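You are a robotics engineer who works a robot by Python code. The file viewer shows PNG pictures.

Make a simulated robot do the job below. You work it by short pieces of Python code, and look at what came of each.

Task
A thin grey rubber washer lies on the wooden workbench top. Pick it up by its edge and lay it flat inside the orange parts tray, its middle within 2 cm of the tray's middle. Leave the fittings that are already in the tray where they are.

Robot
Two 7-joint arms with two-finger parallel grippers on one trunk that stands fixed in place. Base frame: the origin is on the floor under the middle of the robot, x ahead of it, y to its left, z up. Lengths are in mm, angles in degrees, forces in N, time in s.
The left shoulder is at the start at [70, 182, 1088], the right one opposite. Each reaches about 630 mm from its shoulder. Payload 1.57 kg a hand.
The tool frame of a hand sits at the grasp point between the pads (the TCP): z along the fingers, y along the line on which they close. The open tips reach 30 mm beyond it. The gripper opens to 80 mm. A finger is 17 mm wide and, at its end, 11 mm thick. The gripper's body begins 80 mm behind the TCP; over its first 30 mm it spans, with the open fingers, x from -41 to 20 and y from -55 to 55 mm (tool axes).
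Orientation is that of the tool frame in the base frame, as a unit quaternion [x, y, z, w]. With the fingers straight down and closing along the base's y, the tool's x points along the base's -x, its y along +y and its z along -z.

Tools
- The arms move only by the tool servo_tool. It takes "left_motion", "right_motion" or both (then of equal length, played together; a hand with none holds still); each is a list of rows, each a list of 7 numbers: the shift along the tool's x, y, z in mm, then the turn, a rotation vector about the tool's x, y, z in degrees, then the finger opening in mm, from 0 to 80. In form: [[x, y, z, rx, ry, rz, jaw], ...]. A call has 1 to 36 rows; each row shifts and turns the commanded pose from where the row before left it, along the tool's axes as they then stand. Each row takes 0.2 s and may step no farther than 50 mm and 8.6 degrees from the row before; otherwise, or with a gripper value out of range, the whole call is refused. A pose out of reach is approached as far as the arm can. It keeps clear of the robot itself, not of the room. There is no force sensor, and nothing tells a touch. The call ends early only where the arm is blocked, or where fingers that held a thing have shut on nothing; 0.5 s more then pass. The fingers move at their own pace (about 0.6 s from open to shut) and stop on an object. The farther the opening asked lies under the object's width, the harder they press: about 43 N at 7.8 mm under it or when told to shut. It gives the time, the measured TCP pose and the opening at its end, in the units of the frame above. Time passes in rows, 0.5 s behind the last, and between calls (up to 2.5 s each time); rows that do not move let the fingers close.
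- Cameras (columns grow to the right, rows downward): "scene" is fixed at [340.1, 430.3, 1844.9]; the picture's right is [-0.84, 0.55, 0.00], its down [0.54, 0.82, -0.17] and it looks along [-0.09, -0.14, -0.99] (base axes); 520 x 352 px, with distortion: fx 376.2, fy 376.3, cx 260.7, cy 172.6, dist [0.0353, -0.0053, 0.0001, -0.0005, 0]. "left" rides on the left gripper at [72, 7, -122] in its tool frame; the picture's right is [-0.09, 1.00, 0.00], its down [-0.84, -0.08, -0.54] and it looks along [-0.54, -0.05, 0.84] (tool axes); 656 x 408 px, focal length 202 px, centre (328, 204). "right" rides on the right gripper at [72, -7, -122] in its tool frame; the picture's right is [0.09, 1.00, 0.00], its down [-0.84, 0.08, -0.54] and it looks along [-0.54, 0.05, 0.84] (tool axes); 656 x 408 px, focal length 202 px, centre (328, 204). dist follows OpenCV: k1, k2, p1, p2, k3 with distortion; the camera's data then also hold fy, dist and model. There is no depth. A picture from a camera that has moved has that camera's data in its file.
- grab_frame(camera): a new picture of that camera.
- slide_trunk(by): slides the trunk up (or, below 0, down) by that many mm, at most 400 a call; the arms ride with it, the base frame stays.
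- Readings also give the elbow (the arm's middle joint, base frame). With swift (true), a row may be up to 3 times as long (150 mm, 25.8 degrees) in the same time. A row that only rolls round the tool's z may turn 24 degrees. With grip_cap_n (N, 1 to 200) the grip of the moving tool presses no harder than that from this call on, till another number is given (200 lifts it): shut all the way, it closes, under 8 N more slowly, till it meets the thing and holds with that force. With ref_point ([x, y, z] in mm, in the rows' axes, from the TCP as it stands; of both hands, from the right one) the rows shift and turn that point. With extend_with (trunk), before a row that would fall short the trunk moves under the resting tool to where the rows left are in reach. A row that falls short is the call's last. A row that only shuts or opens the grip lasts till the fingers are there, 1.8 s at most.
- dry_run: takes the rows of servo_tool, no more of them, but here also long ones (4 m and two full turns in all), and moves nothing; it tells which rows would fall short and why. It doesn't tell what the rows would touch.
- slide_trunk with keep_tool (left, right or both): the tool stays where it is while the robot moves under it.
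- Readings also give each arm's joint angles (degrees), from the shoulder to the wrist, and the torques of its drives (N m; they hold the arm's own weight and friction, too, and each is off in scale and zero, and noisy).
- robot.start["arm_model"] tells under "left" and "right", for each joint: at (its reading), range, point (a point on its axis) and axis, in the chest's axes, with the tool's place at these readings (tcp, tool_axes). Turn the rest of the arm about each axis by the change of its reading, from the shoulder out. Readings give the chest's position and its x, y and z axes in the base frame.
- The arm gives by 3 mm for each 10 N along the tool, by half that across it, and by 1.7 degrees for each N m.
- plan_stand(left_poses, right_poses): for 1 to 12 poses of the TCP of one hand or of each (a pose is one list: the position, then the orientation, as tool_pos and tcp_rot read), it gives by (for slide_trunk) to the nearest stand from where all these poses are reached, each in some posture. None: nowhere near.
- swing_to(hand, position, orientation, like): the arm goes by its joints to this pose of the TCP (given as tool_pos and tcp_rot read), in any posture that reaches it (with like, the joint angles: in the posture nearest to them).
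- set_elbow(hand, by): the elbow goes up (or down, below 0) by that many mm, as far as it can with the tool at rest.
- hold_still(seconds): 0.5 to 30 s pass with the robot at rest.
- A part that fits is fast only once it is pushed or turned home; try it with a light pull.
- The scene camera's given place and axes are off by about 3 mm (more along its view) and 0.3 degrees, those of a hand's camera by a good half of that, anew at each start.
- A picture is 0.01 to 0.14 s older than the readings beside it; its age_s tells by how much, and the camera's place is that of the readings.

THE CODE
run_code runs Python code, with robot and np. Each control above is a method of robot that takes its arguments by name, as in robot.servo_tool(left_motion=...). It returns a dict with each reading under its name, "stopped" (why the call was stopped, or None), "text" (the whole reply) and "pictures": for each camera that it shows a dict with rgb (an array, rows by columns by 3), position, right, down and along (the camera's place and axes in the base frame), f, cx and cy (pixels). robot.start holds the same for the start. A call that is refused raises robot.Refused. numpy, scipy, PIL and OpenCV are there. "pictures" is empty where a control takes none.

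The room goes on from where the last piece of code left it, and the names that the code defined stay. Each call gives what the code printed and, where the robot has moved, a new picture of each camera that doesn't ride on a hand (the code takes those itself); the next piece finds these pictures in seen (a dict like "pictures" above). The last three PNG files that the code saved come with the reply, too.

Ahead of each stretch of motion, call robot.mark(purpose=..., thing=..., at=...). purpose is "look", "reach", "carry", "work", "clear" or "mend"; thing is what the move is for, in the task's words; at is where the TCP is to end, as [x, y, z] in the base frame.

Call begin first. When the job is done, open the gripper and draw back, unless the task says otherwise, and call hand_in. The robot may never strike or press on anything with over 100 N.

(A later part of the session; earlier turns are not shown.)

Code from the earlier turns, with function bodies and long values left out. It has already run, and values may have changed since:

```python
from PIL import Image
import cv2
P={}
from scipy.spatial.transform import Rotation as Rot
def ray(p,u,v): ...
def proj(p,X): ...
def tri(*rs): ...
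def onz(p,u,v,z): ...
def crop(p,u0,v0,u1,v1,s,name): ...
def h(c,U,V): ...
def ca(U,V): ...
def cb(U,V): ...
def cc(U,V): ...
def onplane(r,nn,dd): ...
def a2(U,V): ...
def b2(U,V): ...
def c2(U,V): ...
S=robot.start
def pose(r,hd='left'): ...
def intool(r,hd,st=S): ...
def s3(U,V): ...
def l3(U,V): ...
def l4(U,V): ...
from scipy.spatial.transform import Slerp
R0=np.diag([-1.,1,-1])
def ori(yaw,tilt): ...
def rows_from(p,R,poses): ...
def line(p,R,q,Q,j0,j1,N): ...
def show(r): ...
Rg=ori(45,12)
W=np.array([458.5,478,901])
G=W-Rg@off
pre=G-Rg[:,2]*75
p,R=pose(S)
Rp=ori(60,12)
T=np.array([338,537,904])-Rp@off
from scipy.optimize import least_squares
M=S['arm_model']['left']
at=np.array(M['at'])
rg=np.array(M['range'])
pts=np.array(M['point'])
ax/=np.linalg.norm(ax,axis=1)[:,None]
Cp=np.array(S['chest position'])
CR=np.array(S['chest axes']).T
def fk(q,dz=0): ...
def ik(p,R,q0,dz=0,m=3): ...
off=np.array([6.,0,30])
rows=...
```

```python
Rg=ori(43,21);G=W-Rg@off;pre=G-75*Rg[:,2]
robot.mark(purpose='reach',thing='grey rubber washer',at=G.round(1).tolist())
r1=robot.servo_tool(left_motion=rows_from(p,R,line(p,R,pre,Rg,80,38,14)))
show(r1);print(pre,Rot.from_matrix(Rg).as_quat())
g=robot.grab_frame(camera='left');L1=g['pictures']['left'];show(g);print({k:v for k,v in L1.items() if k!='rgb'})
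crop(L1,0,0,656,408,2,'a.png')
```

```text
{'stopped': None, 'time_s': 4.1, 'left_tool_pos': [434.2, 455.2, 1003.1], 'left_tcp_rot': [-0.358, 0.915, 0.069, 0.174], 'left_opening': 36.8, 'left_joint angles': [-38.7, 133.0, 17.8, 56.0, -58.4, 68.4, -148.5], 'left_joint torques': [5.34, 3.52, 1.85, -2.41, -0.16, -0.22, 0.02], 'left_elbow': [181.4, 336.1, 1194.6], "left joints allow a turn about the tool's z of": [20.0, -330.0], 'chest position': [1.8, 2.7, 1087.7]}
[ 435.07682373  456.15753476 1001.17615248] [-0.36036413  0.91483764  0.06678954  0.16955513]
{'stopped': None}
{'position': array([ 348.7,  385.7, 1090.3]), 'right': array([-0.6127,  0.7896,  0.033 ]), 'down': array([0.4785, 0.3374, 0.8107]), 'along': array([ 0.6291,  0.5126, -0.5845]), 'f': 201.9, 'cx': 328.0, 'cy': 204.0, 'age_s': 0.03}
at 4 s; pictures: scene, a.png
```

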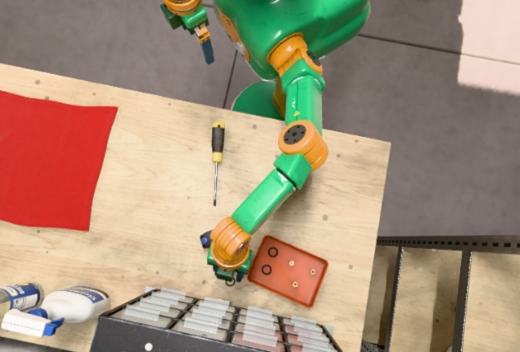

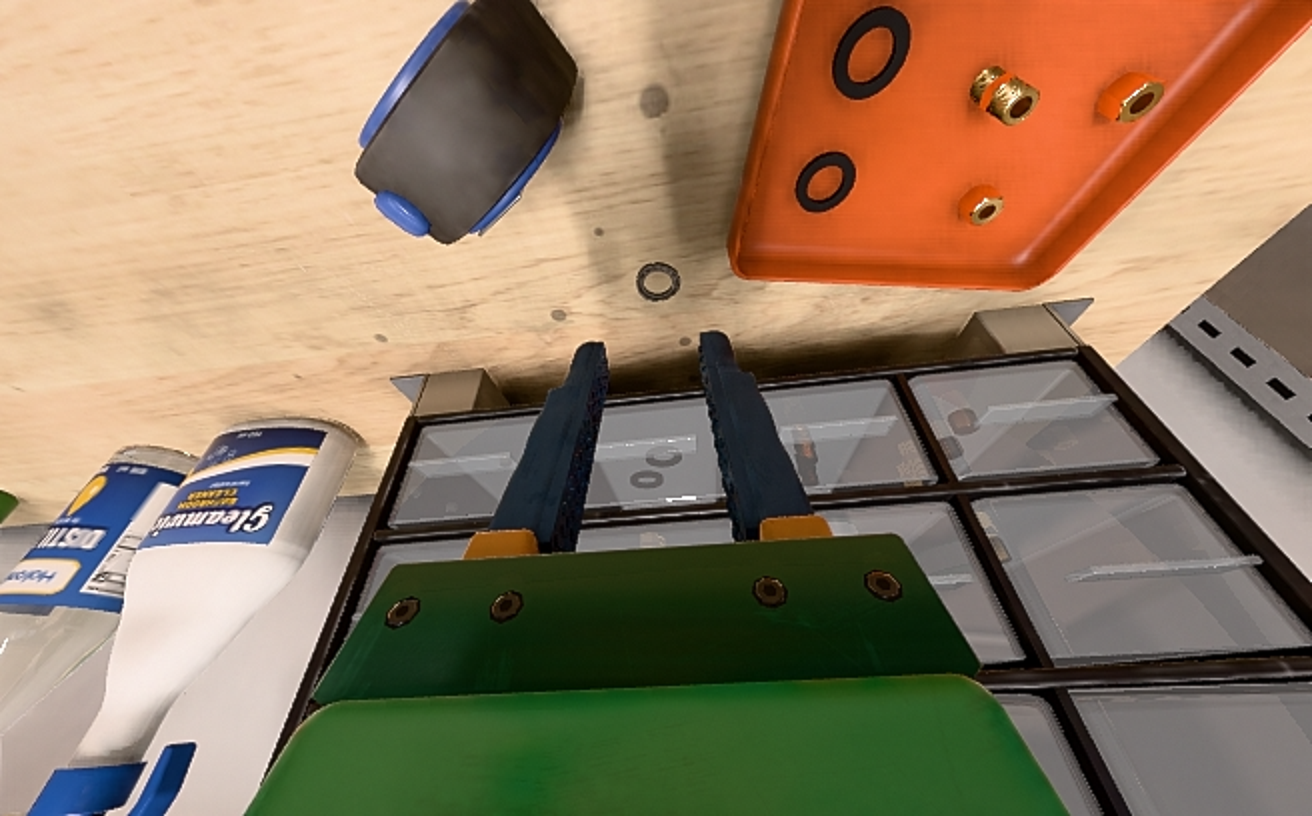

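```python
def h1(U,V): return ray(L1,(U-.5)/2,(V-.5)/2)
print('washer',tri(h1(658,281),ca(352,498)),tri(h1(658,281),cc(384,549)))
print('o1',tri(h1(871,54),cb(288,525)),tri(h1(871,54),ca(651,296)))
print('o2',tri(h1(825,182),cb(352,626)),tri(h1(825,182),ca(606,418)))
print('knot',tri(h1(654,101),ca(427,260)),tri(h1(654,101),cc(342,407)))
print('knotb',tri(h1(558,315),ca(167,503)))
print('f',tri(h1(1019,107),cb(512,467)),tri(h1(987,210),cb(640,503)),tri(h1(1142,102),cb(703,323)))
print('f',tri(h1(1019,107),ca(780,371)),tri(h1(987,210),ca(806,520)),tri(h1(1142,102),ca(929,431)))
print('bracket',tri(h1(1094,298),b2(650,17)),tri(h1(1094,298),ca(1075,816)))
crop(L1,270,105,390,195,10,'a.png');crop(L1,350,0,656,160,4,'b.png')
```

```text
washer (array([459.5, 478.7, 896.8]), [np.float64(1.7), np.float64(1.7)]) (array([453.8, 475.3, 906.1]), [np.float64(0.7), np.float64(0.7)])
o1 (array([331.3, 480.7, 899. ]), [np.float64(0.1), np.float64(0.1)]) (array([334.2, 476.6, 908.2]), [np.float64(2.1), np.float64(2.1)])
o2 (array([368.4, 508. , 898. ]), [np.float64(0.1), np.float64(0.1)]) (array([369.8, 503.2, 905.4]), [np.float64(2.2), np.float64(2.2)])
knot (array([393.8, 425.1, 895.8]), [np.float64(2.0), np.float64(2.0)]) (array([390.9, 424.9, 901.9]), [np.float64(0.2), np.float64(0.2)])
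knotb (array([514.6, 444.6, 897. ]), [np.float64(1.2), np.float64(1.2)])
f (array([308.2, 525.9, 921.4]), [np.float64(0.8), np.float64(0.8)]) (array([328.3, 573.4, 909.4]), [np.float64(0.2), np.float64(0.2)]) (array([276. , 571.3, 911.1]), [np.float64(0.5), np.float64(0.5)])
f (array([311.9, 520. , 930.2]), [np.float64(1.7), np.float64(1.7)]) (array([331.2, 567.1, 915.9]), [np.float64(2.2), np.float64(2.2)]) (array([280.4, 565.3, 918.1]), [np.float64(1.7), np.float64(1.7)])
bracket (array([307.1, 704.4, 897.2]), [np.float64(0.6), np.float64(0.6)]) (array([309.7, 698.1, 901.7]), [np.float64(1.6), np.float64(1.6)])
at 4 s; pictures: a.png, b.png
```

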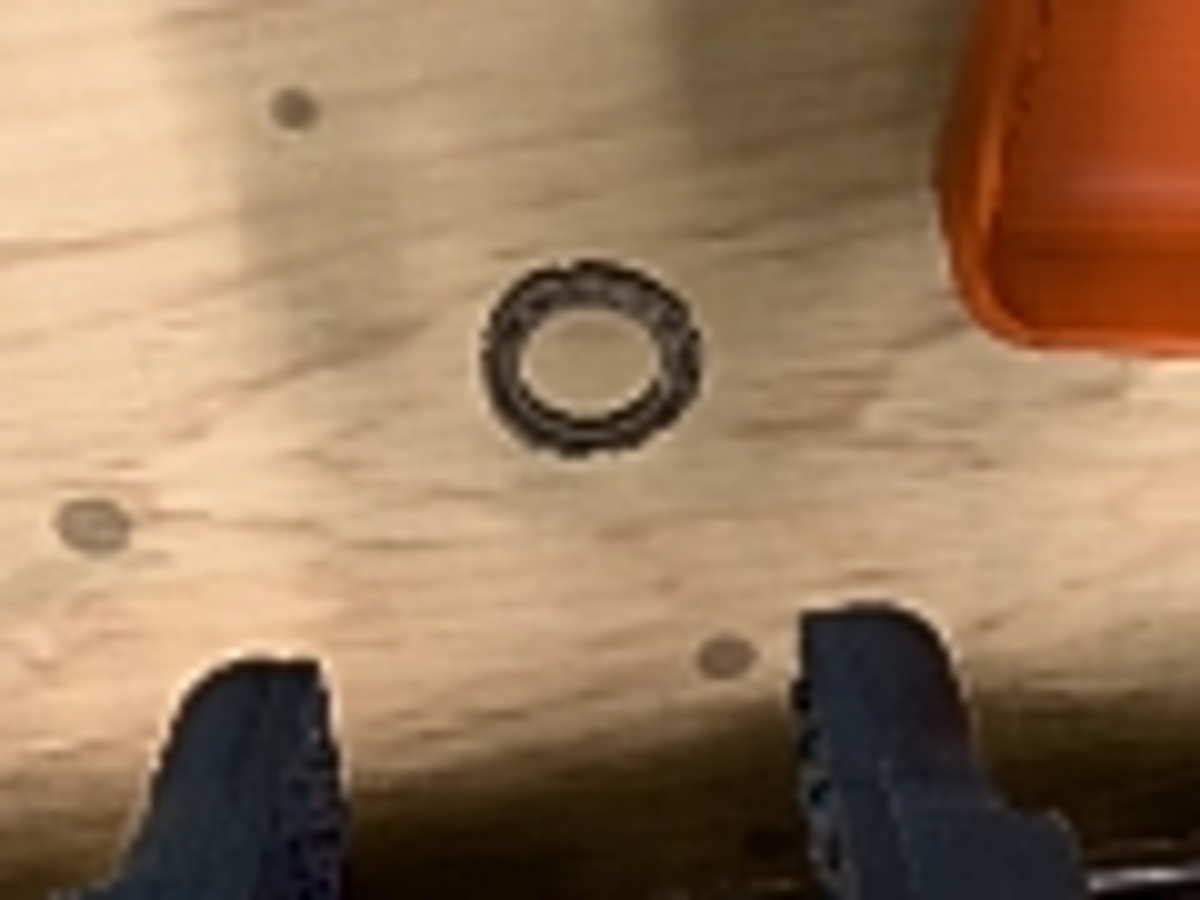

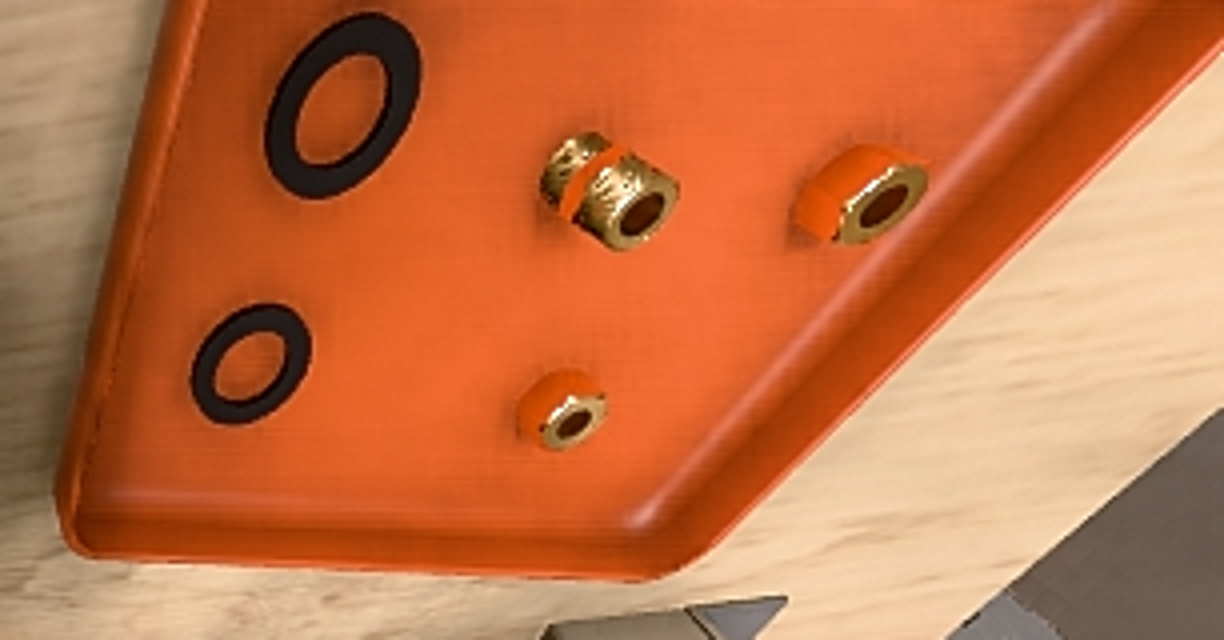

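```python
def blob(p,u,v,r):
    g=p['rgb'].astype(float).mean(2)
    for _ in range(4):
        yy,xx=np.mgrid[:g.shape[0],:g.shape[1]];d=np.hypot(xx-u,yy-v)
        bg=np.median(g[(d>r)&(d<r+2)]);w=np.clip(bg-g,0,None)*(d<=r);w=np.clip(w-.3*w.max(),0,.4*w.max())
        u,v=(w*xx).sum()/w.sum(),(w*yy).sum()/w.sum()
    return u,v
C={'s':P['scene'],'l':P['left'],'r':P['right'],'1':L1}
def B(c,U,V,r): return (c,blob(C[c],(U-.5)/2,(V-.5)/2,r))
def H(c,U,V): return (c,((U-.5)/2,(V-.5)/2))
def A_(U,V): return ('s',(180+(U+.5)/7-.5,210+(V+.5)/7-.5))
def B_(U,V): return ('l',(400+(U+.5)/7-.5,100+(V+.5)/7-.5))
def C_(U,V): return ('r',(440+(U+.5)/6-.5,150+(V+.5)/6-.5))
F={'A':(0,[B('s',650,435,5),B('l',920,174,8),B('r',1194,235,8)]),
'B':(0,[B('s',554,313,4),B('l',683,217,6),B('r',962,231,6)]),
'C':(0,[B('s',701,534,4),B('l',1078,180,6)]),
'D':(0,[B('s',482,494,4),B('r',994,436,4),B('1',654,101,11)]),
'E':(0,[B('s',408,564,3),B('1',558,315,6)]),
'F':(0,[B('l',572,234,6),B('r',847,224,6)]),
'G':(0,[B('l',670,138,5),B('r',992,147,6),B('s',588,284,3.5)]),
'H':(0,[B('l',737,37,6),B('s',677,311,4)]),
'I':(0,[B('1',598,231,4),B('s',446,530,2.5)]),
'J':(0,[B('1',381,338,5),B('s',315,545,3)]),
'w':(1.2,[A_(352,498),C_(384,549),('1',(270+59.2-.5,105+35.8-.5))]),
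'o1':(None,[H('1',871,53),B_(288,525),A_(651,296),C_(594,290)]),
'o2':(None,[H('1',825,182),B_(352,626),A_(606,418),C_(596,381)]),
'f1':(None,[H('1',1021,106),B_(514,467),A_(780,371)]),
'f2':(None,[H('1',987,211),B_(641,503),A_(806,520)]),
'f3':(None,[H('1',1141,102),B_(703,323),A_(929,431)]),
'br':(None,[H('1',1094,298),('l',(430+129.6,150+3)),A_(1075,816)])}
mount={'s':0,'l':1,'r':2,'1':1}
def adj(p,m):
    Bm=np.array([p['right'],p['down'],p['along']]).T;B2=Bm@Rot.from_rotvec(np.radians(m[3:])).as_matrix()
    q=dict(p);q['position']=p['position']+Bm@m[:3];q['right'],q['down'],q['along']=B2.T;return q
names=list(F)
def solve():
    global mt,X,ZT
    X0=np.array([tri(*[ray(C[c],*uv) for c,uv in F[k][1]])[0] for k in names])
    def res(x):
        m=x[:18].reshape(3,6);z=x[18];X=x[19:].reshape(-1,3);cam={c:adj(C[c],m[mount[c]]) for c in C}
        o=[m[0]/[3,3,5,.3,.3,.3],m[1]/[1.7,1.7,2.5,.22,.22,.17],m[2]/[1.7,1.7,2.5,.22,.22,.17]]
        for k,Xk in zip(names,X):
            for c,uv in F[k][1]: o.append((proj(cam[c],Xk)[0]-uv)/(.3 if F[k][0]==0 else .45))
            if F[k][0] is not None:o.append([(Xk[2]-z-F[k][0])/.2])
        return np.concatenate(o)
    s=least_squares(res,np.r_[np.zeros(18),898,X0.ravel()],loss='soft_l1')
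    mt=s.x[:18].reshape(3,6);ZT=s.x[18];X=dict(zip(names,s.x[19:].reshape(-1,3)))
    print(mt.round(2),ZT,np.sqrt(np.linalg.inv(s.jac.T@s.jac)[18,18]),np.abs(s.fun).max(),s.fun.std())
    for k in names[10:]:print(k,X[k].round(1))
solve()
ez=np.array([0,0,1.])
for cam in(L1,adj(L1,mt[1])):
    for U,V in[(317,661),(803,612)]: print(onplane(intool(ray(cam,270+U/10-.5,105+V/10-.5),'left',r1),ez,30))
    print([onz(cam,270+U/10-.5,105+V/10-.5,ZT+1.5).round(1) for U,V in[(483,362),(702,352),(522,362),(660,358)]])
```

```text
[[ 1.85 -0.71 -6.25  0.05  0.18 -0.01]
 [ 0.27  0.87 -0.57 -0.05  0.1   0.23]
 [ 0.25 -0.79  1.04  0.06 -0.01 -0.09]] 899.1086420129759 2.3731020139075807 51.03872300299581 5.210171177382187
w [456.6 479.7 900.3]
o1 [331.1 479.6 904.5]
o2 [367.5 506.  904.3]
f1 [308.4 524.3 927.3]
f2 [328.6 571.5 914.7]
f3 [276.9 570.1 915.4]
br [307.5 702.3 902. ]
[  7.09026098 -20.74191568  30.        ]
[ 7.73200845 18.42570533 30.        ]
[array([463.8, 468.5, 900.6]), array([448.2, 487.4, 900.6]), array([461.2, 472. , 900.6]), array([451.6, 484.2, 900.6])]
[  6.15376859 -20.30053865  30.        ]
[ 6.64633164 19.11662521 30.        ]
[array([464.1, 469.9, 900.6]), array([448.5, 488.9, 900.6]), array([461.5, 473.4, 900.6]), array([451.9, 485.6, 900.6])]
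at 4 s; pictures: none, as the robot has not moved
```

```python
def resid():
    for k in names:
        print(k,[(c,(proj(adj(C[c],mt[mount[c]]),X[k])[0]-uv).round(1).tolist()) for c,uv in F[k][1]])
resid()
bad=[k for k in names if max(np.abs(proj(adj(C[c],mt[mount[c]]),X[k])[0]-uv).max() for c,uv in F[k][1])>2.5]
print(bad)
for k in bad:del F[k]
names=list(F);solve();print(X['w'])
```

```text
A [('s', [0.0, 0.0]), ('l', [-0.0, 0.0]), ('r', [0.0, 0.0])]
B [('s', [0.1, 0.0]), ('l', [-0.0, -0.0]), ('r', [-0.0, 0.1])]
C [('s', [-0.1, 0.1]), ('l', [-0.0, -0.1])]
D [('s', [0.5, 0.3]), ('r', [0.7, -0.1]), ('1', [-0.3, -0.0])]
E [('s', [-0.2, -0.0]), ('1', [0.1, -0.0])]
F [('l', [-0.0, 0.0]), ('r', [0.0, -0.0])]
G [('l', [0.0, -0.0]), ('r', [-0.1, -0.0]), ('s', [-0.0, 0.1])]
H [('l', [0.3, -0.0]), ('s', [-15.3, -8.2])]
I [('1', [-0.0, -0.0]), ('s', [0.0, 0.1])]
J [('1', [0.1, 0.0]), ('s', [-0.1, -0.3])]
w [('s', [0.0, -0.1]), ('r', [-0.2, -0.0]), ('1', [0.1, 0.1])]
o1 [('1', [0.1, 0.1]), ('l', [-0.0, 0.1]), ('s', [0.2, -0.3]), ('r', [-0.2, 0.0])]
o2 [('1', [0.0, 0.1]), ('l', [-0.2, 0.1]), ('s', [0.2, -0.0]), ('r', [-0.1, -0.0])]
f1 [('1', [-0.1, -0.1]), ('l', [0.1, 0.4]), ('s', [0.4, 0.0])]
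f2 [('1', [0.1, 0.0]), ('l', [-0.3, 0.1]), ('s', [0.3, 0.1])]
f3 [('1', [0.0, -0.0]), ('l', [-0.1, 0.1]), ('s', [0.2, 0.1])]
br [('1', [0.0, 0.0]), ('l', [-0.0, -0.1]), ('s', [-0.2, 0.1])]
['H']
[[ 2.04 -0.63 -5.69  0.03  0.18  0.04]
 [ 0.06  0.91 -0.38 -0.06  0.13  0.25]
 [ 0.38 -0.65  1.14  0.06 -0.01 -0.08]] 899.2452145777069 2.3607321751432857 2.455904290143849 0.44505587039284683
o1 [331.3 479.6 904.5]
o2 [367.7 506.  904.4]
f1 [308.6 524.3 927.3]
f2 [328.8 571.5 914.8]
f3 [277.1 570.1 915.4]
br [307.7 702.3 902.2]
[456.71847099 479.71646558 900.45032327]
at 4 s; pictures: none, as the robot has not moved
```

```python
corner=np.array([7.9,0,30]);fw=np.array([np.cos(np.radians(43)),np.sin(np.radians(43)),0])
W=np.array([455.4,479.0,899.5]);G=W-1.5*fw-Rg@corner
p2=G-13*Rg[:,2]
robot.mark(purpose='reach',thing='grey rubber washer',at=G.round(1).tolist())
r2=robot.servo_tool(left_motion=rows_from(pre,Rg,line(pre,Rg,p2,Rg,38,38,7)))
show(r2);print(p2,Rot.from_matrix(Rg).as_quat())
L2=robot.grab_frame(camera='left')['pictures']['left']
crop(L2,0,0,656,408,2,'a.png');crop(L2,270,115,390,205,10,'b.png')
```

```text
{'stopped': None, 'time_s': 5.8, 'left_tool_pos': [447.3, 473.1, 943.7], 'left_tcp_rot': [-0.362, 0.914, 0.069, 0.169], 'left_opening': 36.8, 'left_joint angles': [-52.9, 132.0, 20.6, 49.2, -55.7, 60.6, -151.5], 'left_joint torques': [6.36, 2.57, 1.36, -2.08, -0.23, -0.34, 0.06], 'left_elbow': [204.6, 338.8, 1161.6], "left joints allow a turn about the tool's z of": [20.0, -340.0], 'chest position': [2.1, 2.9, 1087.7]}
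[448.42688147 472.49746177 942.47506514] [-0.36036413  0.91483764  0.06678954  0.16955513]
at 6 s; pictures: scene, a.png, b.png
```

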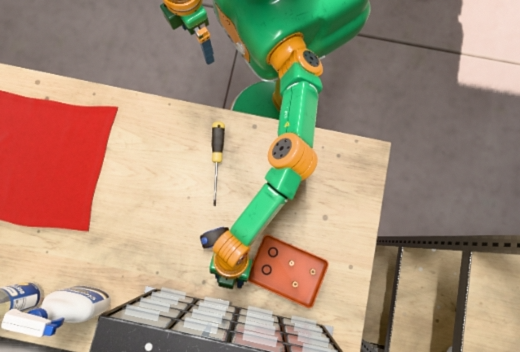

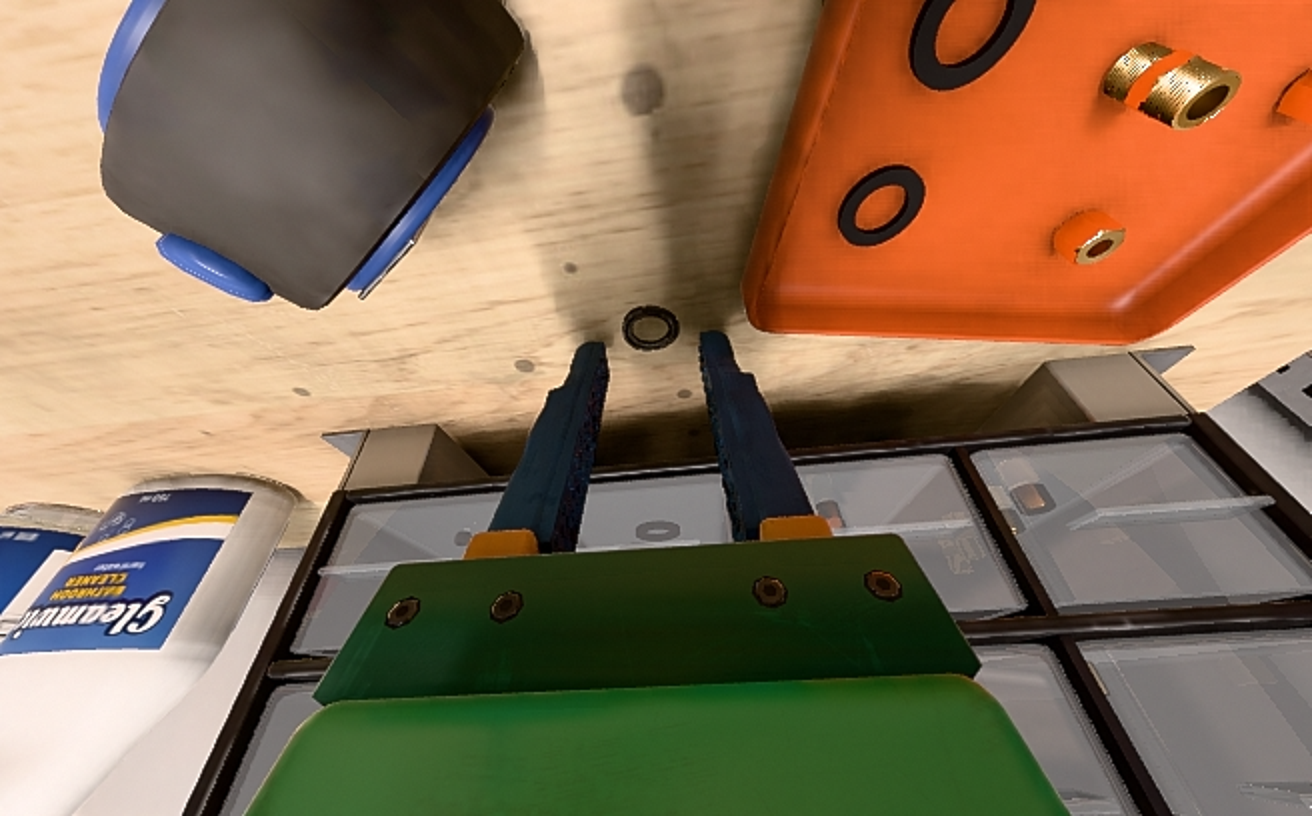

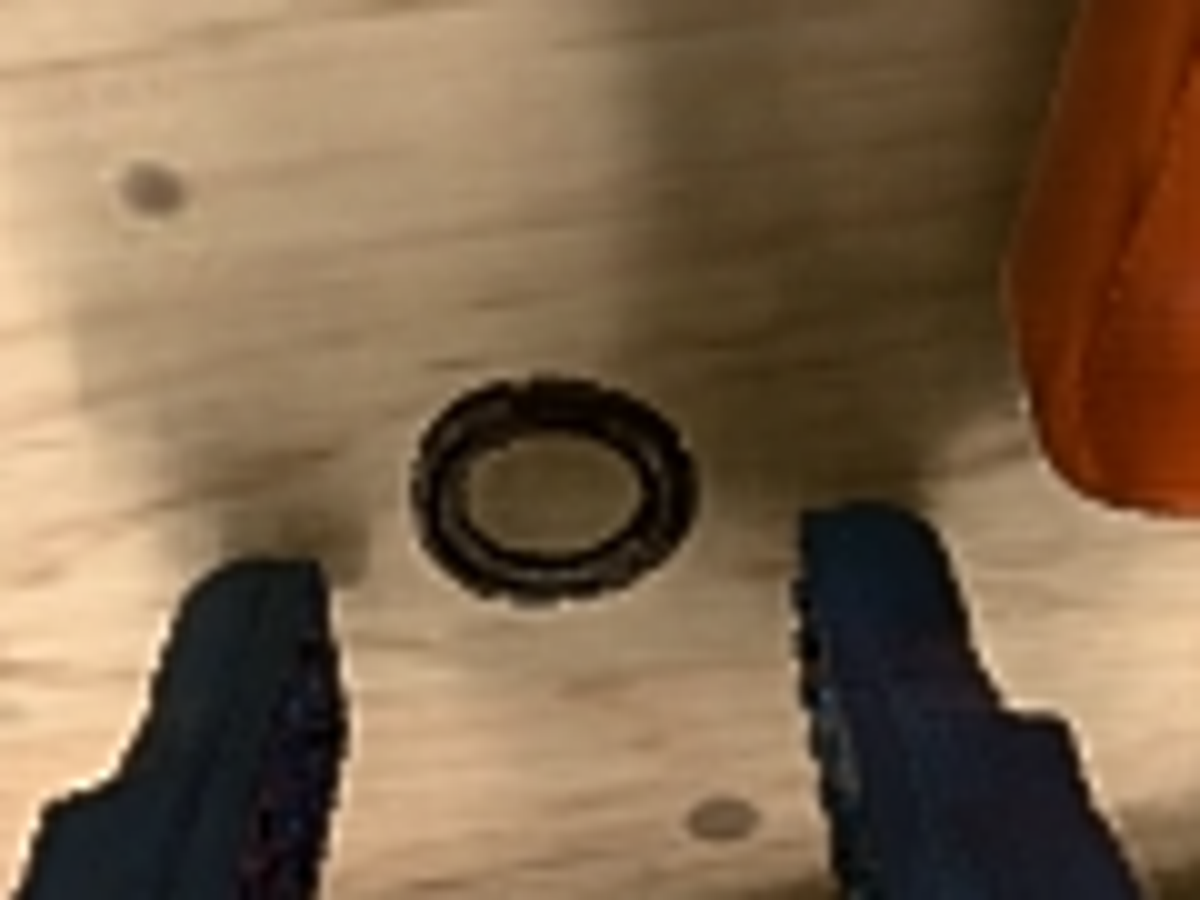

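```python
C['2']=L2;mount['2']=1
F['D'][1].append(H('2',643,91));F['E'][1].append(B('2',524,366,7));F['I'][1].append(B('2',570,267,6));F['J'][1].append(B('2',301,391,6))
F['w'][1].append(('2',(270+55.5-.5,115+49.1-.5)));F['o2'][1].append(H('2',881,207));F['f1'][1].append(H('2',1208,100));F['f2'][1].append(H('2',1100,247));F['br'][1].append(H('2',1196,346))
F['K']=(0,[B('1',685,341,5),B('2',684,394,5.5)])
F['br2']=(None,[H('1',389,378),H('2',321,434)])
names=list(F);solve();print(X['w']);resid()
for k in ['D','E','I','J','K','w','o2','f1','f2']:print(k,tri(*[ray(adj(C[c],mt[1]),*uv) for c,uv in F[k][1] if c in '12']))
pp,RR=pose(r2);print('washer in tool',RR.T@(X['w']-pp));print(RR)
cam=adj(L2,mt[1])
cs=[onplane(intool(ray(cam,270+U/10-.5,105+V/10-.5),'left',r2),ez,30) for U,V in[(317,661),(803,612)]]
print(cs,[pp+RR@c for c in cs])
```

```text
[[ 3.02 -0.98 -1.17  0.01  0.6   0.19]
 [ 9.18  7.2  -3.03  1.24 -0.29  0.  ]
 [ 8.1  -0.42 -2.46  0.38  0.06  0.  ]] 905.824227620316 2.998253690741342 9.97970329477577 1.5406704131115014
o1 [324.9 483.2 910.8]
o2 [361.1 508.8 910.6]
f1 [303.  526.8 934.2]
f2 [322.7 573.5 920.4]
f3 [271.8 572.5 921.7]
br [301.7 704.  905. ]
K [475.9 524.8 905.8]
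br2 [621.5 379.4 906.8]
[448.70495848 481.73994097 907.01845   ]
A [('s', [0.2, 0.2]), ('l', [-0.1, 0.0]), ('r', [-0.0, -0.0])]
B [('s', [-0.1, 0.1]), ('l', [-0.2, -0.1]), ('r', [0.1, 0.1])]
C [('s', [0.0, -0.0]), ('l', [-0.0, 0.0])]
D [('s', [-0.0, 0.1]), ('r', [0.1, 0.2]), ('1', [-2.4, -0.9]), ('2', [0.2, 0.2])]
E [('s', [-0.1, -0.2]), ('1', [-0.3, -0.2]), ('2', [0.4, 0.2])]
F [('l', [-0.0, -0.0]), ('r', [0.0, 0.1])]
G [('l', [-0.0, -0.0]), ('r', [0.0, -0.1]), ('s', [-0.3, 0.2])]
I [('1', [-0.6, -0.2]), ('s', [-0.2, 0.1]), ('2', [0.4, 0.1])]
J [('1', [-0.3, -0.1]), ('s', [-0.2, -0.2]), ('2', [0.5, 0.0])]
w [('s', [0.0, -0.3]), ('r', [-0.3, -0.1]), ('1', [-0.3, -0.1]), ('2', [0.4, 0.2])]
o1 [('1', [-0.1, -0.0]), ('l', [0.3, 0.5]), ('s', [0.4, -0.1]), ('r', [-0.1, -0.2])]
o2 [('1', [-0.0, -0.2]), ('l', [0.2, 0.8]), ('s', [0.3, -0.0]), ('r', [-0.2, -0.2]), ('2', [0.0, 0.1])]
f1 [('1', [-0.1, -0.7]), ('l', [0.5, 0.9]), ('s', [0.4, 0.1]), ('2', [0.0, 0.1])]
f2 [('1', [0.1, -0.3]), ('l', [-0.1, 0.6]), ('s', [0.4, 0.0]), ('2', [-0.1, 0.1])]
f3 [('1', [-0.1, -0.2]), ('l', [0.2, 0.5]), ('s', [0.2, 0.1])]
br [('1', [0.4, -0.1]), ('l', [-0.1, -0.2]), ('s', [0.0, -0.2]), ('2', [-0.3, 0.4])]
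K [('1', [-0.6, -3.0]), ('2', [0.3, 0.8])]
br2 [('1', [-0.2, -0.2]), ('2', [0.2, 0.2])]
D (array([374.3, 421.9, 955.5]), [np.float64(0.5), np.float64(0.5)])
E (array([502.9, 448.5, 906.2]), [np.float64(0.4), np.float64(0.4)])
I (array([442.1, 440. , 909.2]), [np.float64(0.4), np.float64(0.4)])
J (array([582.2, 368.3, 907.7]), [np.float64(0.3), np.float64(0.3)])
K (array([501.2, 550. , 875.5]), [np.float64(0.4), np.float64(0.4)])
w (array([449.7, 482.5, 905.4]), [np.float64(0.3), np.float64(0.3)])
o2 (array([361.1, 509.4, 909.7]), [np.float64(0.1), np.float64(0.1)])
f1 (array([302.7, 527.7, 933.6]), [np.float64(0.2), np.float64(0.2)])
f2 (array([322.8, 573.7, 920.3]), [np.float64(0.2), np.float64(0.2)])
washer in tool [ 6.69415474  5.19143828 36.74773271]
[[-0.68071401 -0.68522108  0.25903765]
 [-0.63856598  0.72832534  0.24854715]
 [-0.35897344  0.0037769  -0.93334013]]
[array([  5.1143299 , -15.33388728,  30.        ]), array([ 5.65631131, 25.52751085, 30.        ])] [array([462.09683636, 466.12251886, 913.80597284]), array([433.72881055, 495.53681971, 913.76574527])]
at 6 s; pictures: none, as the robot has not moved
```

```python
F['K']=(0,[('1',(270+72.5-.5,105+65.7-.5)),('2',(270+72.1-.5,115+81.9-.5))])
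def solve(sp=.5,sr=.25):
    global mt,X,ZT,CAM
    names=list(F);vs=[c for c in C if c!='s'];k0=19+6*len(vs)
    X0=np.array([tri(*[ray(C[c],*uv) for c,uv in F[k][1]])[0] for k in names])
    def cams(x):
        m=x[:18].reshape(3,6);cam={c:adj(C[c],m[mount[c]]) for c in C}
        for c,e in zip(vs,x[19:k0].reshape(-1,6)):
            lever=np.array([0,-5,141.]);cam[c]=adj(cam[c],np.r_[e[:3]-np.cross(np.radians(e[3:]),lever),e[3:]])
        return cam
    def res(x):
        m=x[:18].reshape(3,6);z=x[18];X=x[k0:].reshape(-1,3);cam=cams(x)
        o=[m[0]/[3,3,5,.3,.3,.3],m[1]/[1.7,1.7,2.5,.22,.22,.17],m[2]/[1.7,1.7,2.5,.22,.22,.17],(x[19:k0].reshape(-1,6)/([sp]*3+[sr]*3)).ravel()]
        for k,Xk in zip(names,X):
            for c,uv in F[k][1]: o.append((proj(cam[c],Xk)[0]-uv)/(.2 if F[k][0]==0 else .35))
            if F[k][0] is not None:o.append([(Xk[2]-z-F[k][0])/.2])
        return np.concatenate(o)
    s=least_squares(res,np.r_[np.zeros(18),898,np.zeros(k0-19),X0.ravel()],loss='soft_l1',f_scale=2)
    mt=s.x[:18].reshape(3,6);ZT=s.x[18];X=dict(zip(names,s.x[k0:].reshape(-1,3)));CAM=cams(s.x)
    print(mt.round(2),s.x[19:k0].reshape(-1,6).round(2),ZT,np.sqrt(np.linalg.inv(s.jac.T@s.jac)[18,18]),np.abs(s.fun).max(),s.fun.std())
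    for k in names: print(k,X[k].round(1),[(c,(proj(CAM[c],X[k])[0]-uv).round(1).tolist()) for c,uv in F[k][1]])
solve()
cam=CAM['2']
# fingertip corners by the same camera: depth along view taken from nominal geometry
cs=[]
for U,V in[(317,661),(803,612)]:
    uv=(270+U/10-.5,105+V/10-.5);rt=intool(ray(adj(L2,mt[1]),*uv),'left',r2);d=np.linalg.norm(onplane(rt,ez,30)-rt[0])
    o,dd=ray(cam,*uv);cs.append(o+d*dd)
print(cs,X['w']-np.mean(cs,0),pp+RR@corner)
```

```text
[[ 2.5  -0.65 -2.15  0.11  0.13  0.06]
 [ 0.05  1.16 -0.39  0.01  0.05  0.11]
 [ 0.49 -0.53  0.8   0.03 -0.02 -0.03]] [[ 0.    0.17  0.04 -0.08 -0.09  0.1 ]
 [ 0.04 -0.05  0.03  0.01 -0.06 -0.08]
 [-0.71 -0.34 -0.72  0.27  0.14  0.04]
 [ 0.71  0.25  0.63 -0.09  0.03  0.08]] 900.4509727115926 2.1030432969770025 5.302507674088304 0.6145951012098999
A [175.3 479.3 900.4] [('s', [0.0, -0.1]), ('l', [0.0, -0.0]), ('r', [0.0, 0.0])]
B [189.  283.3 900.4] [('s', [0.0, -0.1]), ('l', [-0.0, -0.0]), ('r', [0.0, 0.1])]
C [192.4 611.3 900.4] [('s', [-0.2, 0.0]), ('l', [0.0, -0.1])]
D [390.7 425.4 900.4] [('s', [0.1, 0.2]), ('r', [0.3, 0.0]), ('1', [-1.1, -0.3]), ('2', [0.2, 0.1])]
E [510.7 444.4 900.5] [('s', [-0.2, -0.0]), ('1', [0.1, -0.1]), ('2', [-0.0, 0.0])]
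F [193.3 185.  900.5] [('l', [0.0, 0.0]), ('r', [-0.0, -0.0])]
G [130.6 276.4 900.5] [('l', [0.0, -0.0]), ('r', [-0.0, -0.0]), ('s', [-0.1, 0.0])]
I [450.5 436.1 900.5] [('1', [0.2, -0.0]), ('s', [-0.0, 0.1]), ('2', [-0.1, -0.0])]
J [592.8 363.4 900.4] [('1', [0.0, 0.0]), ('s', [-0.0, -0.1]), ('2', [0.0, -0.0])]
w [455.5 477.6 901.7] [('s', [-0.0, -0.1]), ('r', [-0.2, -0.2]), ('1', [0.2, 0.1]), ('2', [-0.0, 0.0])]
o1 [330.9 477.5 905.8] [('1', [0.2, 0.1]), ('l', [-0.1, 0.1]), ('s', [0.1, -0.3]), ('r', [-0.4, -0.0])]
o2 [367.  503.7 906. ] [('1', [0.2, 0.2]), ('l', [-0.1, 0.2]), ('s', [0.1, -0.1]), ('r', [-0.0, -0.0]), ('2', [-0.1, -0.1])]
f1 [308.2 522.3 928.1] [('1', [-0.1, 0.0]), ('l', [0.2, 0.3]), ('s', [0.4, 0.1]), ('2', [0.0, -0.1])]
f2 [328.3 568.9 915.8] [('1', [0.1, 0.1]), ('l', [-0.3, 0.1]), ('s', [0.3, 0.1]), ('2', [-0.0, -0.0])]
f3 [276.8 567.5 916.5] [('1', [0.0, 0.0]), ('l', [-0.1, 0.1]), ('s', [0.2, 0.0])]
br [307.  698.9 902.9] [('1', [-0.0, 0.1]), ('l', [-0.0, -0.3]), ('s', [-0.1, -0.1]), ('2', [-0.0, 0.0])]
K [482.6 520.8 900.5] [('1', [-0.0, 0.0]), ('2', [0.0, -0.0])]
br2 [631.4 375.  901. ] [('1', [0.0, 0.0]), ('2', [-0.0, -0.0])]
[array([465.31278394, 460.14822901, 912.64762693]), array([437.69745079, 488.79788567, 912.65395808])] [  4.01974036   3.13696198 -10.98829598] [449.69348885 475.51174339 912.86390581]
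at 6 s; pictures: none, as the robot has not moved
```

```python
lat=Rg[:,1]
p3=p2+3.6*fw-.4*lat+[0,0,-13.2]
robot.mark(purpose='reach',thing='grey rubber washer',at=p3.round(1).tolist())
r3=robot.servo_tool(left_motion=rows_from(p2,Rg,line(p2,Rg,p3,Rg,38,38,4)))
show(r3);print(p3,pose(r3)[0]-pose(r2)[0],p3-p2)
L3=robot.grab_frame(camera='left')['pictures']['left']
crop(L3,0,0,656,408,2,'a.png');crop(L3,270,115,390,205,10,'b.png')
```

```text
{'stopped': None, 'time_s': 7.0, 'left_tool_pos': [451.1, 475.6, 930.8], 'left_tcp_rot': [-0.363, 0.914, 0.068, 0.17], 'left_opening': 36.8, 'left_joint angles': [-57.4, 132.3, 22.1, 45.9, -54.1, 59.2, -153.1], 'left_joint torques': [5.15, 2.77, 1.44, -2.36, -0.1, -0.23, -0.01], 'left_elbow': [210.7, 339.9, 1152.2], "left joints allow a turn about the tool's z of": [20.0, -340.0], 'chest position': [1.6, 2.3, 1087.7]}
[451.33255414 474.66011439 929.27506514] [  3.8   2.5 -12.9] [  2.90567267   2.16265262 -13.2       ]
at 7 s; pictures: scene, a.png, b.png
```

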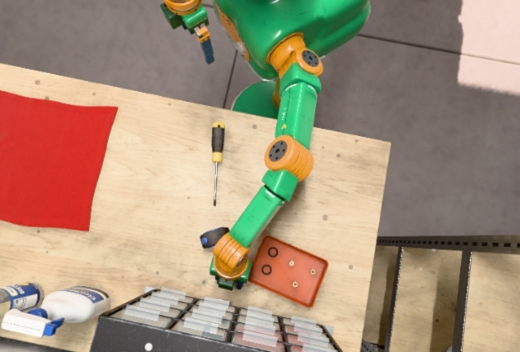

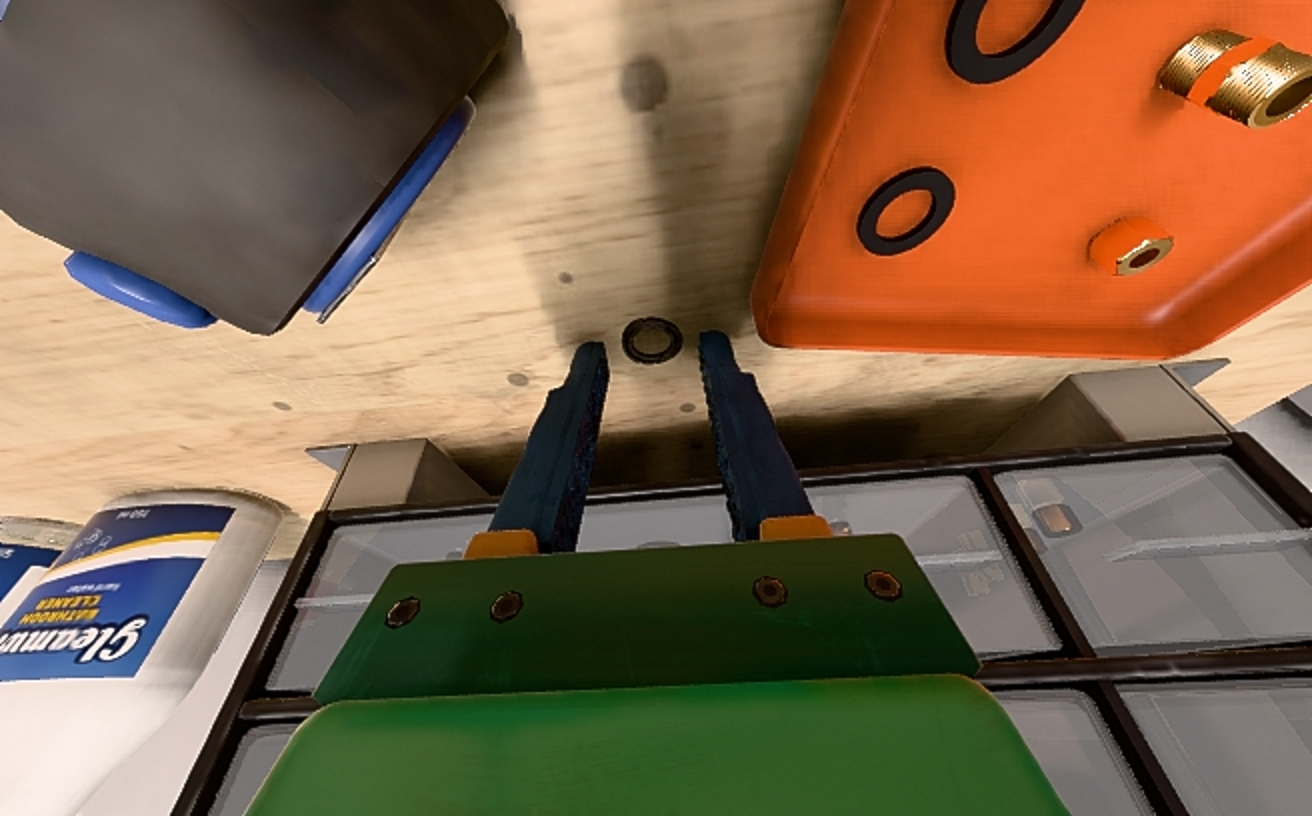

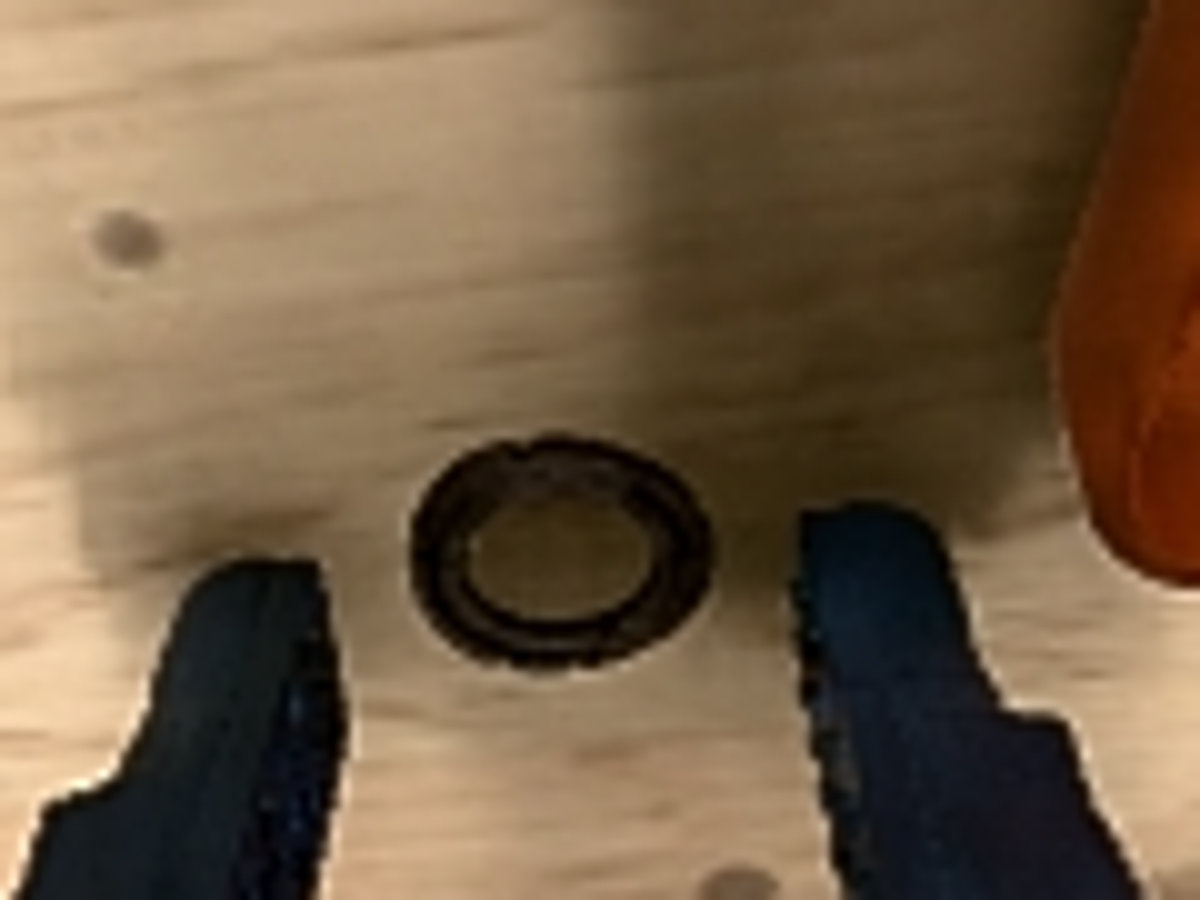

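```python
C['3']=L3;mount['3']=1
def Z3(U,V,c='3'): return (c,(270+U/10-.5,115+V/10-.5))
F['D'][1].append(H('3',644,84));F['E'][1].append(B('3',518,379,7));F['I'][1].append(B('3',565,278,6));F['J'][1].append(B('3',282,406,6))
F['w'][1].append(Z3(562,552));F['o2'][1].append(H('3',904,212));F['f2'][1].append(H('3',1145,257));F['br'][1].append(H('3',1230,358));F['K'][1].append(B('3',688,408,5));F['br2'][1].append(H('3',303,449))
solve()
def tipc(c,r,L):
    cs=[]
    for U,V in[(317,661),(803,612)]:
        uv=(270+U/10-.5,105+V/10-.5);rt=intool(ray(adj(L,mt[1]),*uv),'left',r);d=np.linalg.norm(onplane(rt,ez,30)-rt[0])
        o,dd=ray(CAM[c],*uv);cs.append(o+d*dd)
    return np.array(cs)
print(tipc('2',r2,L2),tipc('3',r3,L3),X['w']-tipc('3',r3,L3).mean(0))
def Jz(q):
    f=lambda q:(fk(q)[0]+fk(q)[1]@corner)[2]
    return np.array([(f(q+.1*e)-f(q))/np.radians(.1)/1000 for e in np.eye(7)])
print('torque per N up',-Jz(np.array(r3['left_joint angles'])).round(3))
```

```text
[[ 2.47 -0.69 -1.92  0.11  0.14  0.03]
 [ 0.13  1.11 -0.7   0.    0.05  0.11]
 [ 0.73 -0.45  0.65  0.03 -0.01 -0.04]] [[ 0.01  0.21  0.04 -0.08 -0.08  0.09]
 [ 0.06 -0.04  0.03  0.01 -0.05 -0.08]
 [-0.44 -0.2  -0.83  0.21  0.14  0.03]
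 [ 0.95  0.52  0.47 -0.12  0.03  0.05]
 [-0.29 -0.42  0.14  0.07 -0.03  0.06]] 901.067612024714 1.999107357167418 6.199348059337808 0.6735107835280199
A [175.1 479.2 901.1] [('s', [0.0, -0.1]), ('l', [0.0, 0.0]), ('r', [0.0, 0.0])]
B [188.8 283.4 901.1] [('s', [0.0, -0.1]), ('l', [-0.0, -0.0]), ('r', [0.0, 0.1])]
C [192.1 611.1 901.1] [('s', [-0.2, 0.0]), ('l', [0.1, -0.1])]
D [390.3 425.3 901. ] [('s', [0.1, 0.2]), ('r', [0.3, 0.0]), ('1', [-1.2, -0.3]), ('2', [-0.0, 0.1]), ('3', [0.2, 0.1])]
E [510.2 444.5 901.1] [('s', [-0.2, -0.0]), ('1', [0.1, -0.1]), ('2', [0.1, -0.0]), ('3', [-0.1, 0.0])]
F [193.2 185.2 901.1] [('l', [0.0, 0.0]), ('r', [-0.0, -0.0])]
G [130.5 276.5 901.1] [('l', [0.0, -0.0]), ('r', [-0.0, -0.0]), ('s', [-0.1, 0.0])]
I [450.1 436.2 901.1] [('1', [0.2, 0.0]), ('s', [0.0, 0.2]), ('2', [0.0, 0.1]), ('3', [-0.1, -0.1])]
J [592.2 363.6 901.1] [('1', [0.0, 0.0]), ('s', [-0.0, -0.1]), ('2', [0.1, -0.1]), ('3', [-0.1, 0.1])]
w [455.  477.6 902.3] [('s', [0.0, -0.1]), ('r', [-0.2, -0.2]), ('1', [0.1, 0.1]), ('2', [-0.0, -0.1]), ('3', [-0.0, 0.1])]
o1 [330.6 477.5 906.3] [('1', [0.2, 0.1]), ('l', [-0.1, 0.1]), ('s', [0.1, -0.3]), ('r', [-0.3, -0.0])]
o2 [366.7 503.7 906.3] [('1', [0.2, 0.1]), ('l', [-0.1, 0.1]), ('s', [0.1, -0.1]), ('r', [-0.1, -0.1]), ('2', [-0.2, -0.2]), ('3', [0.1, 0.1])]
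f1 [307.9 522.2 928.6] [('1', [-0.1, -0.0]), ('l', [0.1, 0.3]), ('s', [0.4, 0.1]), ('2', [0.0, -0.1])]
f2 [328.  568.5 916.8] [('1', [0.2, 0.2]), ('l', [-0.4, 0.2]), ('s', [0.2, -0.0]), ('2', [0.3, 0.1]), ('3', [-0.3, -0.2])]
f3 [276.5 567.4 917. ] [('1', [0.0, 0.0]), ('l', [-0.1, 0.1]), ('s', [0.2, 0.0])]
br [306.6 699.  903. ] [('1', [-0.1, -0.0]), ('l', [-0.0, -0.4]), ('s', [-0.1, -0.0]), ('2', [-0.3, -0.1]), ('3', [0.3, 0.2])]
K [482.3 521.  901.1] [('1', [0.0, 0.1]), ('2', [0.1, 0.1]), ('3', [-0.1, -0.3])]
br2 [628.1 375.2 903.2] [('1', [-0.0, -0.2]), ('2', [-0.4, 0.1]), ('3', [0.4, 0.1])]
[[465.13389719 460.33053399 912.95283625]
 [437.46730923 489.0179085  912.94478042]] [[469.21506596 463.26582802 900.07828478]
 [441.54867414 492.04481318 899.97696027]] [-0.35771519 -0.04693403  2.24159744]
torque per N up [-0.382 -0.158 -0.116  0.202  0.031  0.071 -0.   ]
at 7 s; pictures: none, as the robot has not moved
```

```python
p4=p3-1.2*fw+[0,0,-.6]
robot.mark(purpose='reach',thing='grey rubber washer',at=p4.round(1).tolist())
r4=robot.servo_tool(left_motion=rows_from(p3,Rg,[(p4,Rg,38),(p4,Rg,0)]),grip_cap_n=8)
show(r4);print(p4)
L4=robot.grab_frame(camera='left')['pictures']['left']
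crop(L4,270,115,390,205,10,'b.png')
```

```text
{'stopped': None, 'time_s': 8.4, 'left_tool_pos': [449.2, 473.4, 931.4], 'left_tcp_rot': [-0.359, 0.915, 0.067, 0.17], 'left_opening': 22.7, 'left_joint angles': [-56.4, 132.0, 21.6, 47.4, -54.6, 58.8, -152.6], 'left_joint torques': [5.24, 2.49, 1.52, -1.9, -0.02, -0.22, 0.01], 'left_elbow': [206.1, 339.4, 1156.3], "left joints allow a turn about the tool's z of": [20.0, -340.0], 'chest position': [1.5, 2.5, 1087.7]}
[450.45492969 473.84171635 928.67506514]
at 8 s; pictures: scene, b.png
```

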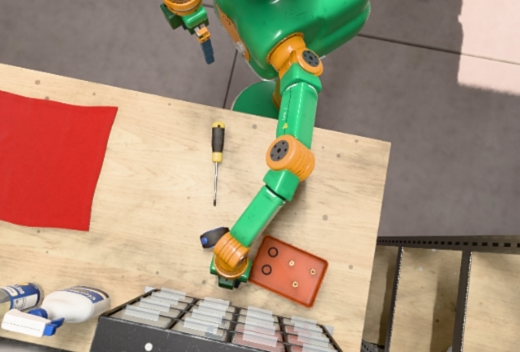

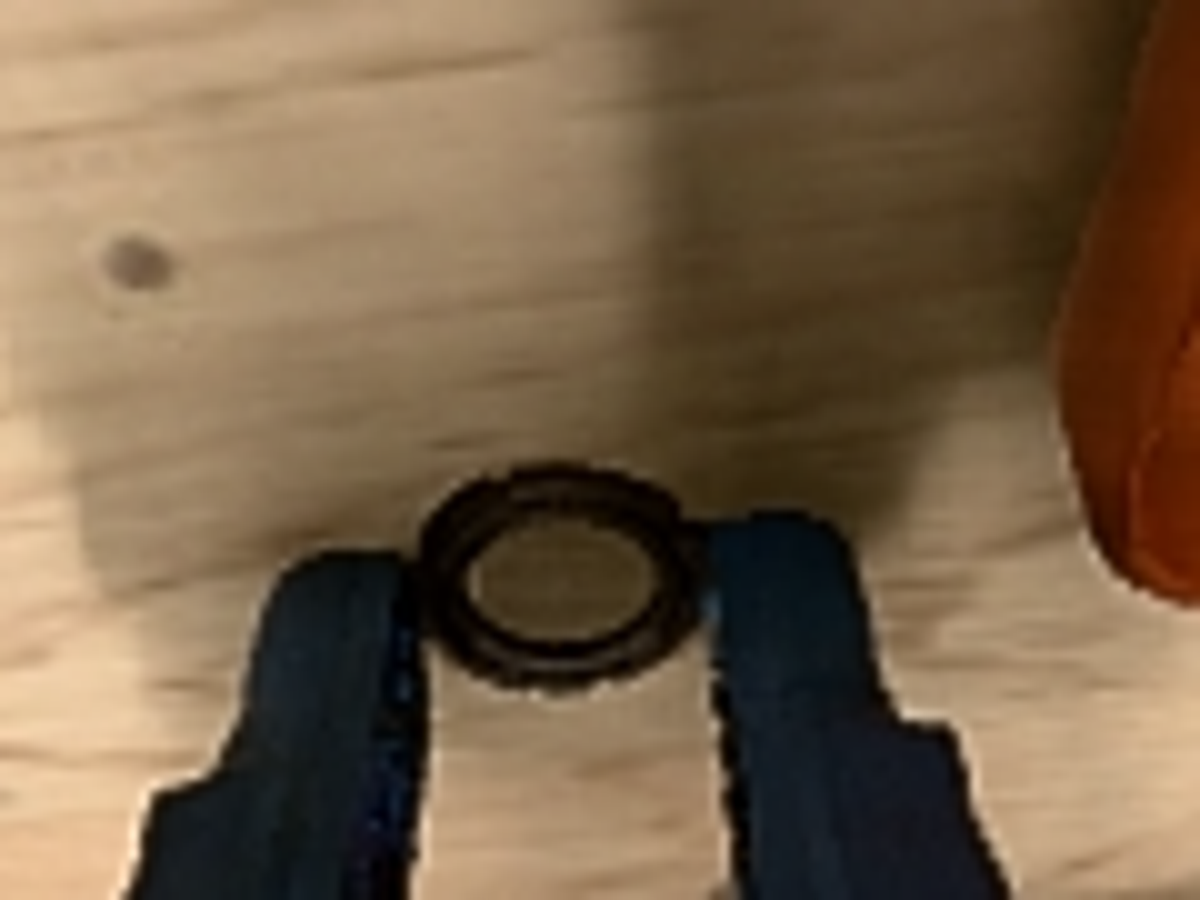

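```python
def ortho(cam,z,x0=215,x1=485,y0=415,y1=660,s=4):
    xs=np.arange(x0,x1,1/s);ys=np.arange(y1,y0,-1/s);XX,YY=np.meshgrid(xs,ys)
    uv=proj(cam,np.c_[XX.ravel(),YY.ravel(),np.full(XX.size,z)]).reshape(*XX.shape,2).astype(np.float32)
    return cv2.remap(cam['rgb'],uv[...,0],uv[...,1],cv2.INTER_CUBIC)
for c in 'sl':
  for z in(916,922,928):
    im=ortho(CAM[c],z);f=im.astype(float);m=((f[...,0]-f[...,1])/(f[...,0]+1)>.36)&(f[...,0]>90)
    cn=max(cv2.findContours(m.astype(np.uint8),cv2.RETR_EXTERNAL,cv2.CHAIN_APPROX_NONE)[0],key=cv2.contourArea);(a,b),(w_,h_),an=cv2.minAreaRect(cn)
    print(c,z,round(215+a/4,1),round(660-b/4,1),w_/4,h_/4,an)
    if c=='s' and z==922:TC=np.array([215+a/4,660-b/4])
obs=[(X['f1'][:2],9),(X['f2'][:2],9),(X['f3'][:2],9),(X['o1'][:2],13.5),(X['o2'][:2],13.5)]
def clear(c,yaw):
    f=np.array([np.cos(np.radians(yaw)),np.sin(np.radians(yaw))]);l=np.array([-f[1],f[0]]);o=[]
    for i,(p_,r_) in enumerate(obs):
        d=p_-c;a,b=d@f,abs(d@l);back=-3-[10,5,5,1,1][i]
        fing=np.hypot(max(back-a,a-13,0),max(11-b,b-27,0))-r_
        o.append(min(fing,np.linalg.norm(d)-12.2-r_))
    return np.array(o)
for rad in(8,10,12,14):
  best=max((clear(TC+rad*np.array([np.cos(t),np.sin(t)]),y).min(),t,y) for t in np.radians(np.arange(-60,90,3)) for y in range(40,76,2))
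  c=TC+rad*np.array([np.cos(best[1]),np.sin(best[1])]);print(rad,c.round(1),best[2],clear(c,best[2]).round(1))
Image.fromarray(ortho(CAM['1'],905)).save('a.png')
```

```text
s 916 325.7 533.1 169.4229736328125 119.51203918457031 56.56594467163086
s 922 325.8 532.5 168.30517578125 118.70317077636719 56.614967346191406
s 928 325.8 531.8 167.32388305664062 117.96783447265625 56.667388916015625
l 916 324.7 533.1 174.25054931640625 132.5966033935547 56.689369201660156
l 922 321.6 528.7 171.48301696777344 130.38067626953125 56.70058059692383
l 928 318.5 524.3 168.5773162841797 128.23104858398438 56.70643615722656
8 [326.6 540.4] 62 [ 3.3  3.4 20.9 36.6 13.8]
10 [326.3 542.4] 70 [ 3.4  3.5 19.4 39.4 17. ]
12 [337.  536.8] 66 [ 3.2  3.3 31.7 33.9  6.1]
14 [339.1 536.8] 68 [ 3.2  3.2 33.5 34.2  6.2]
at 8 s; pictures: a.png
```

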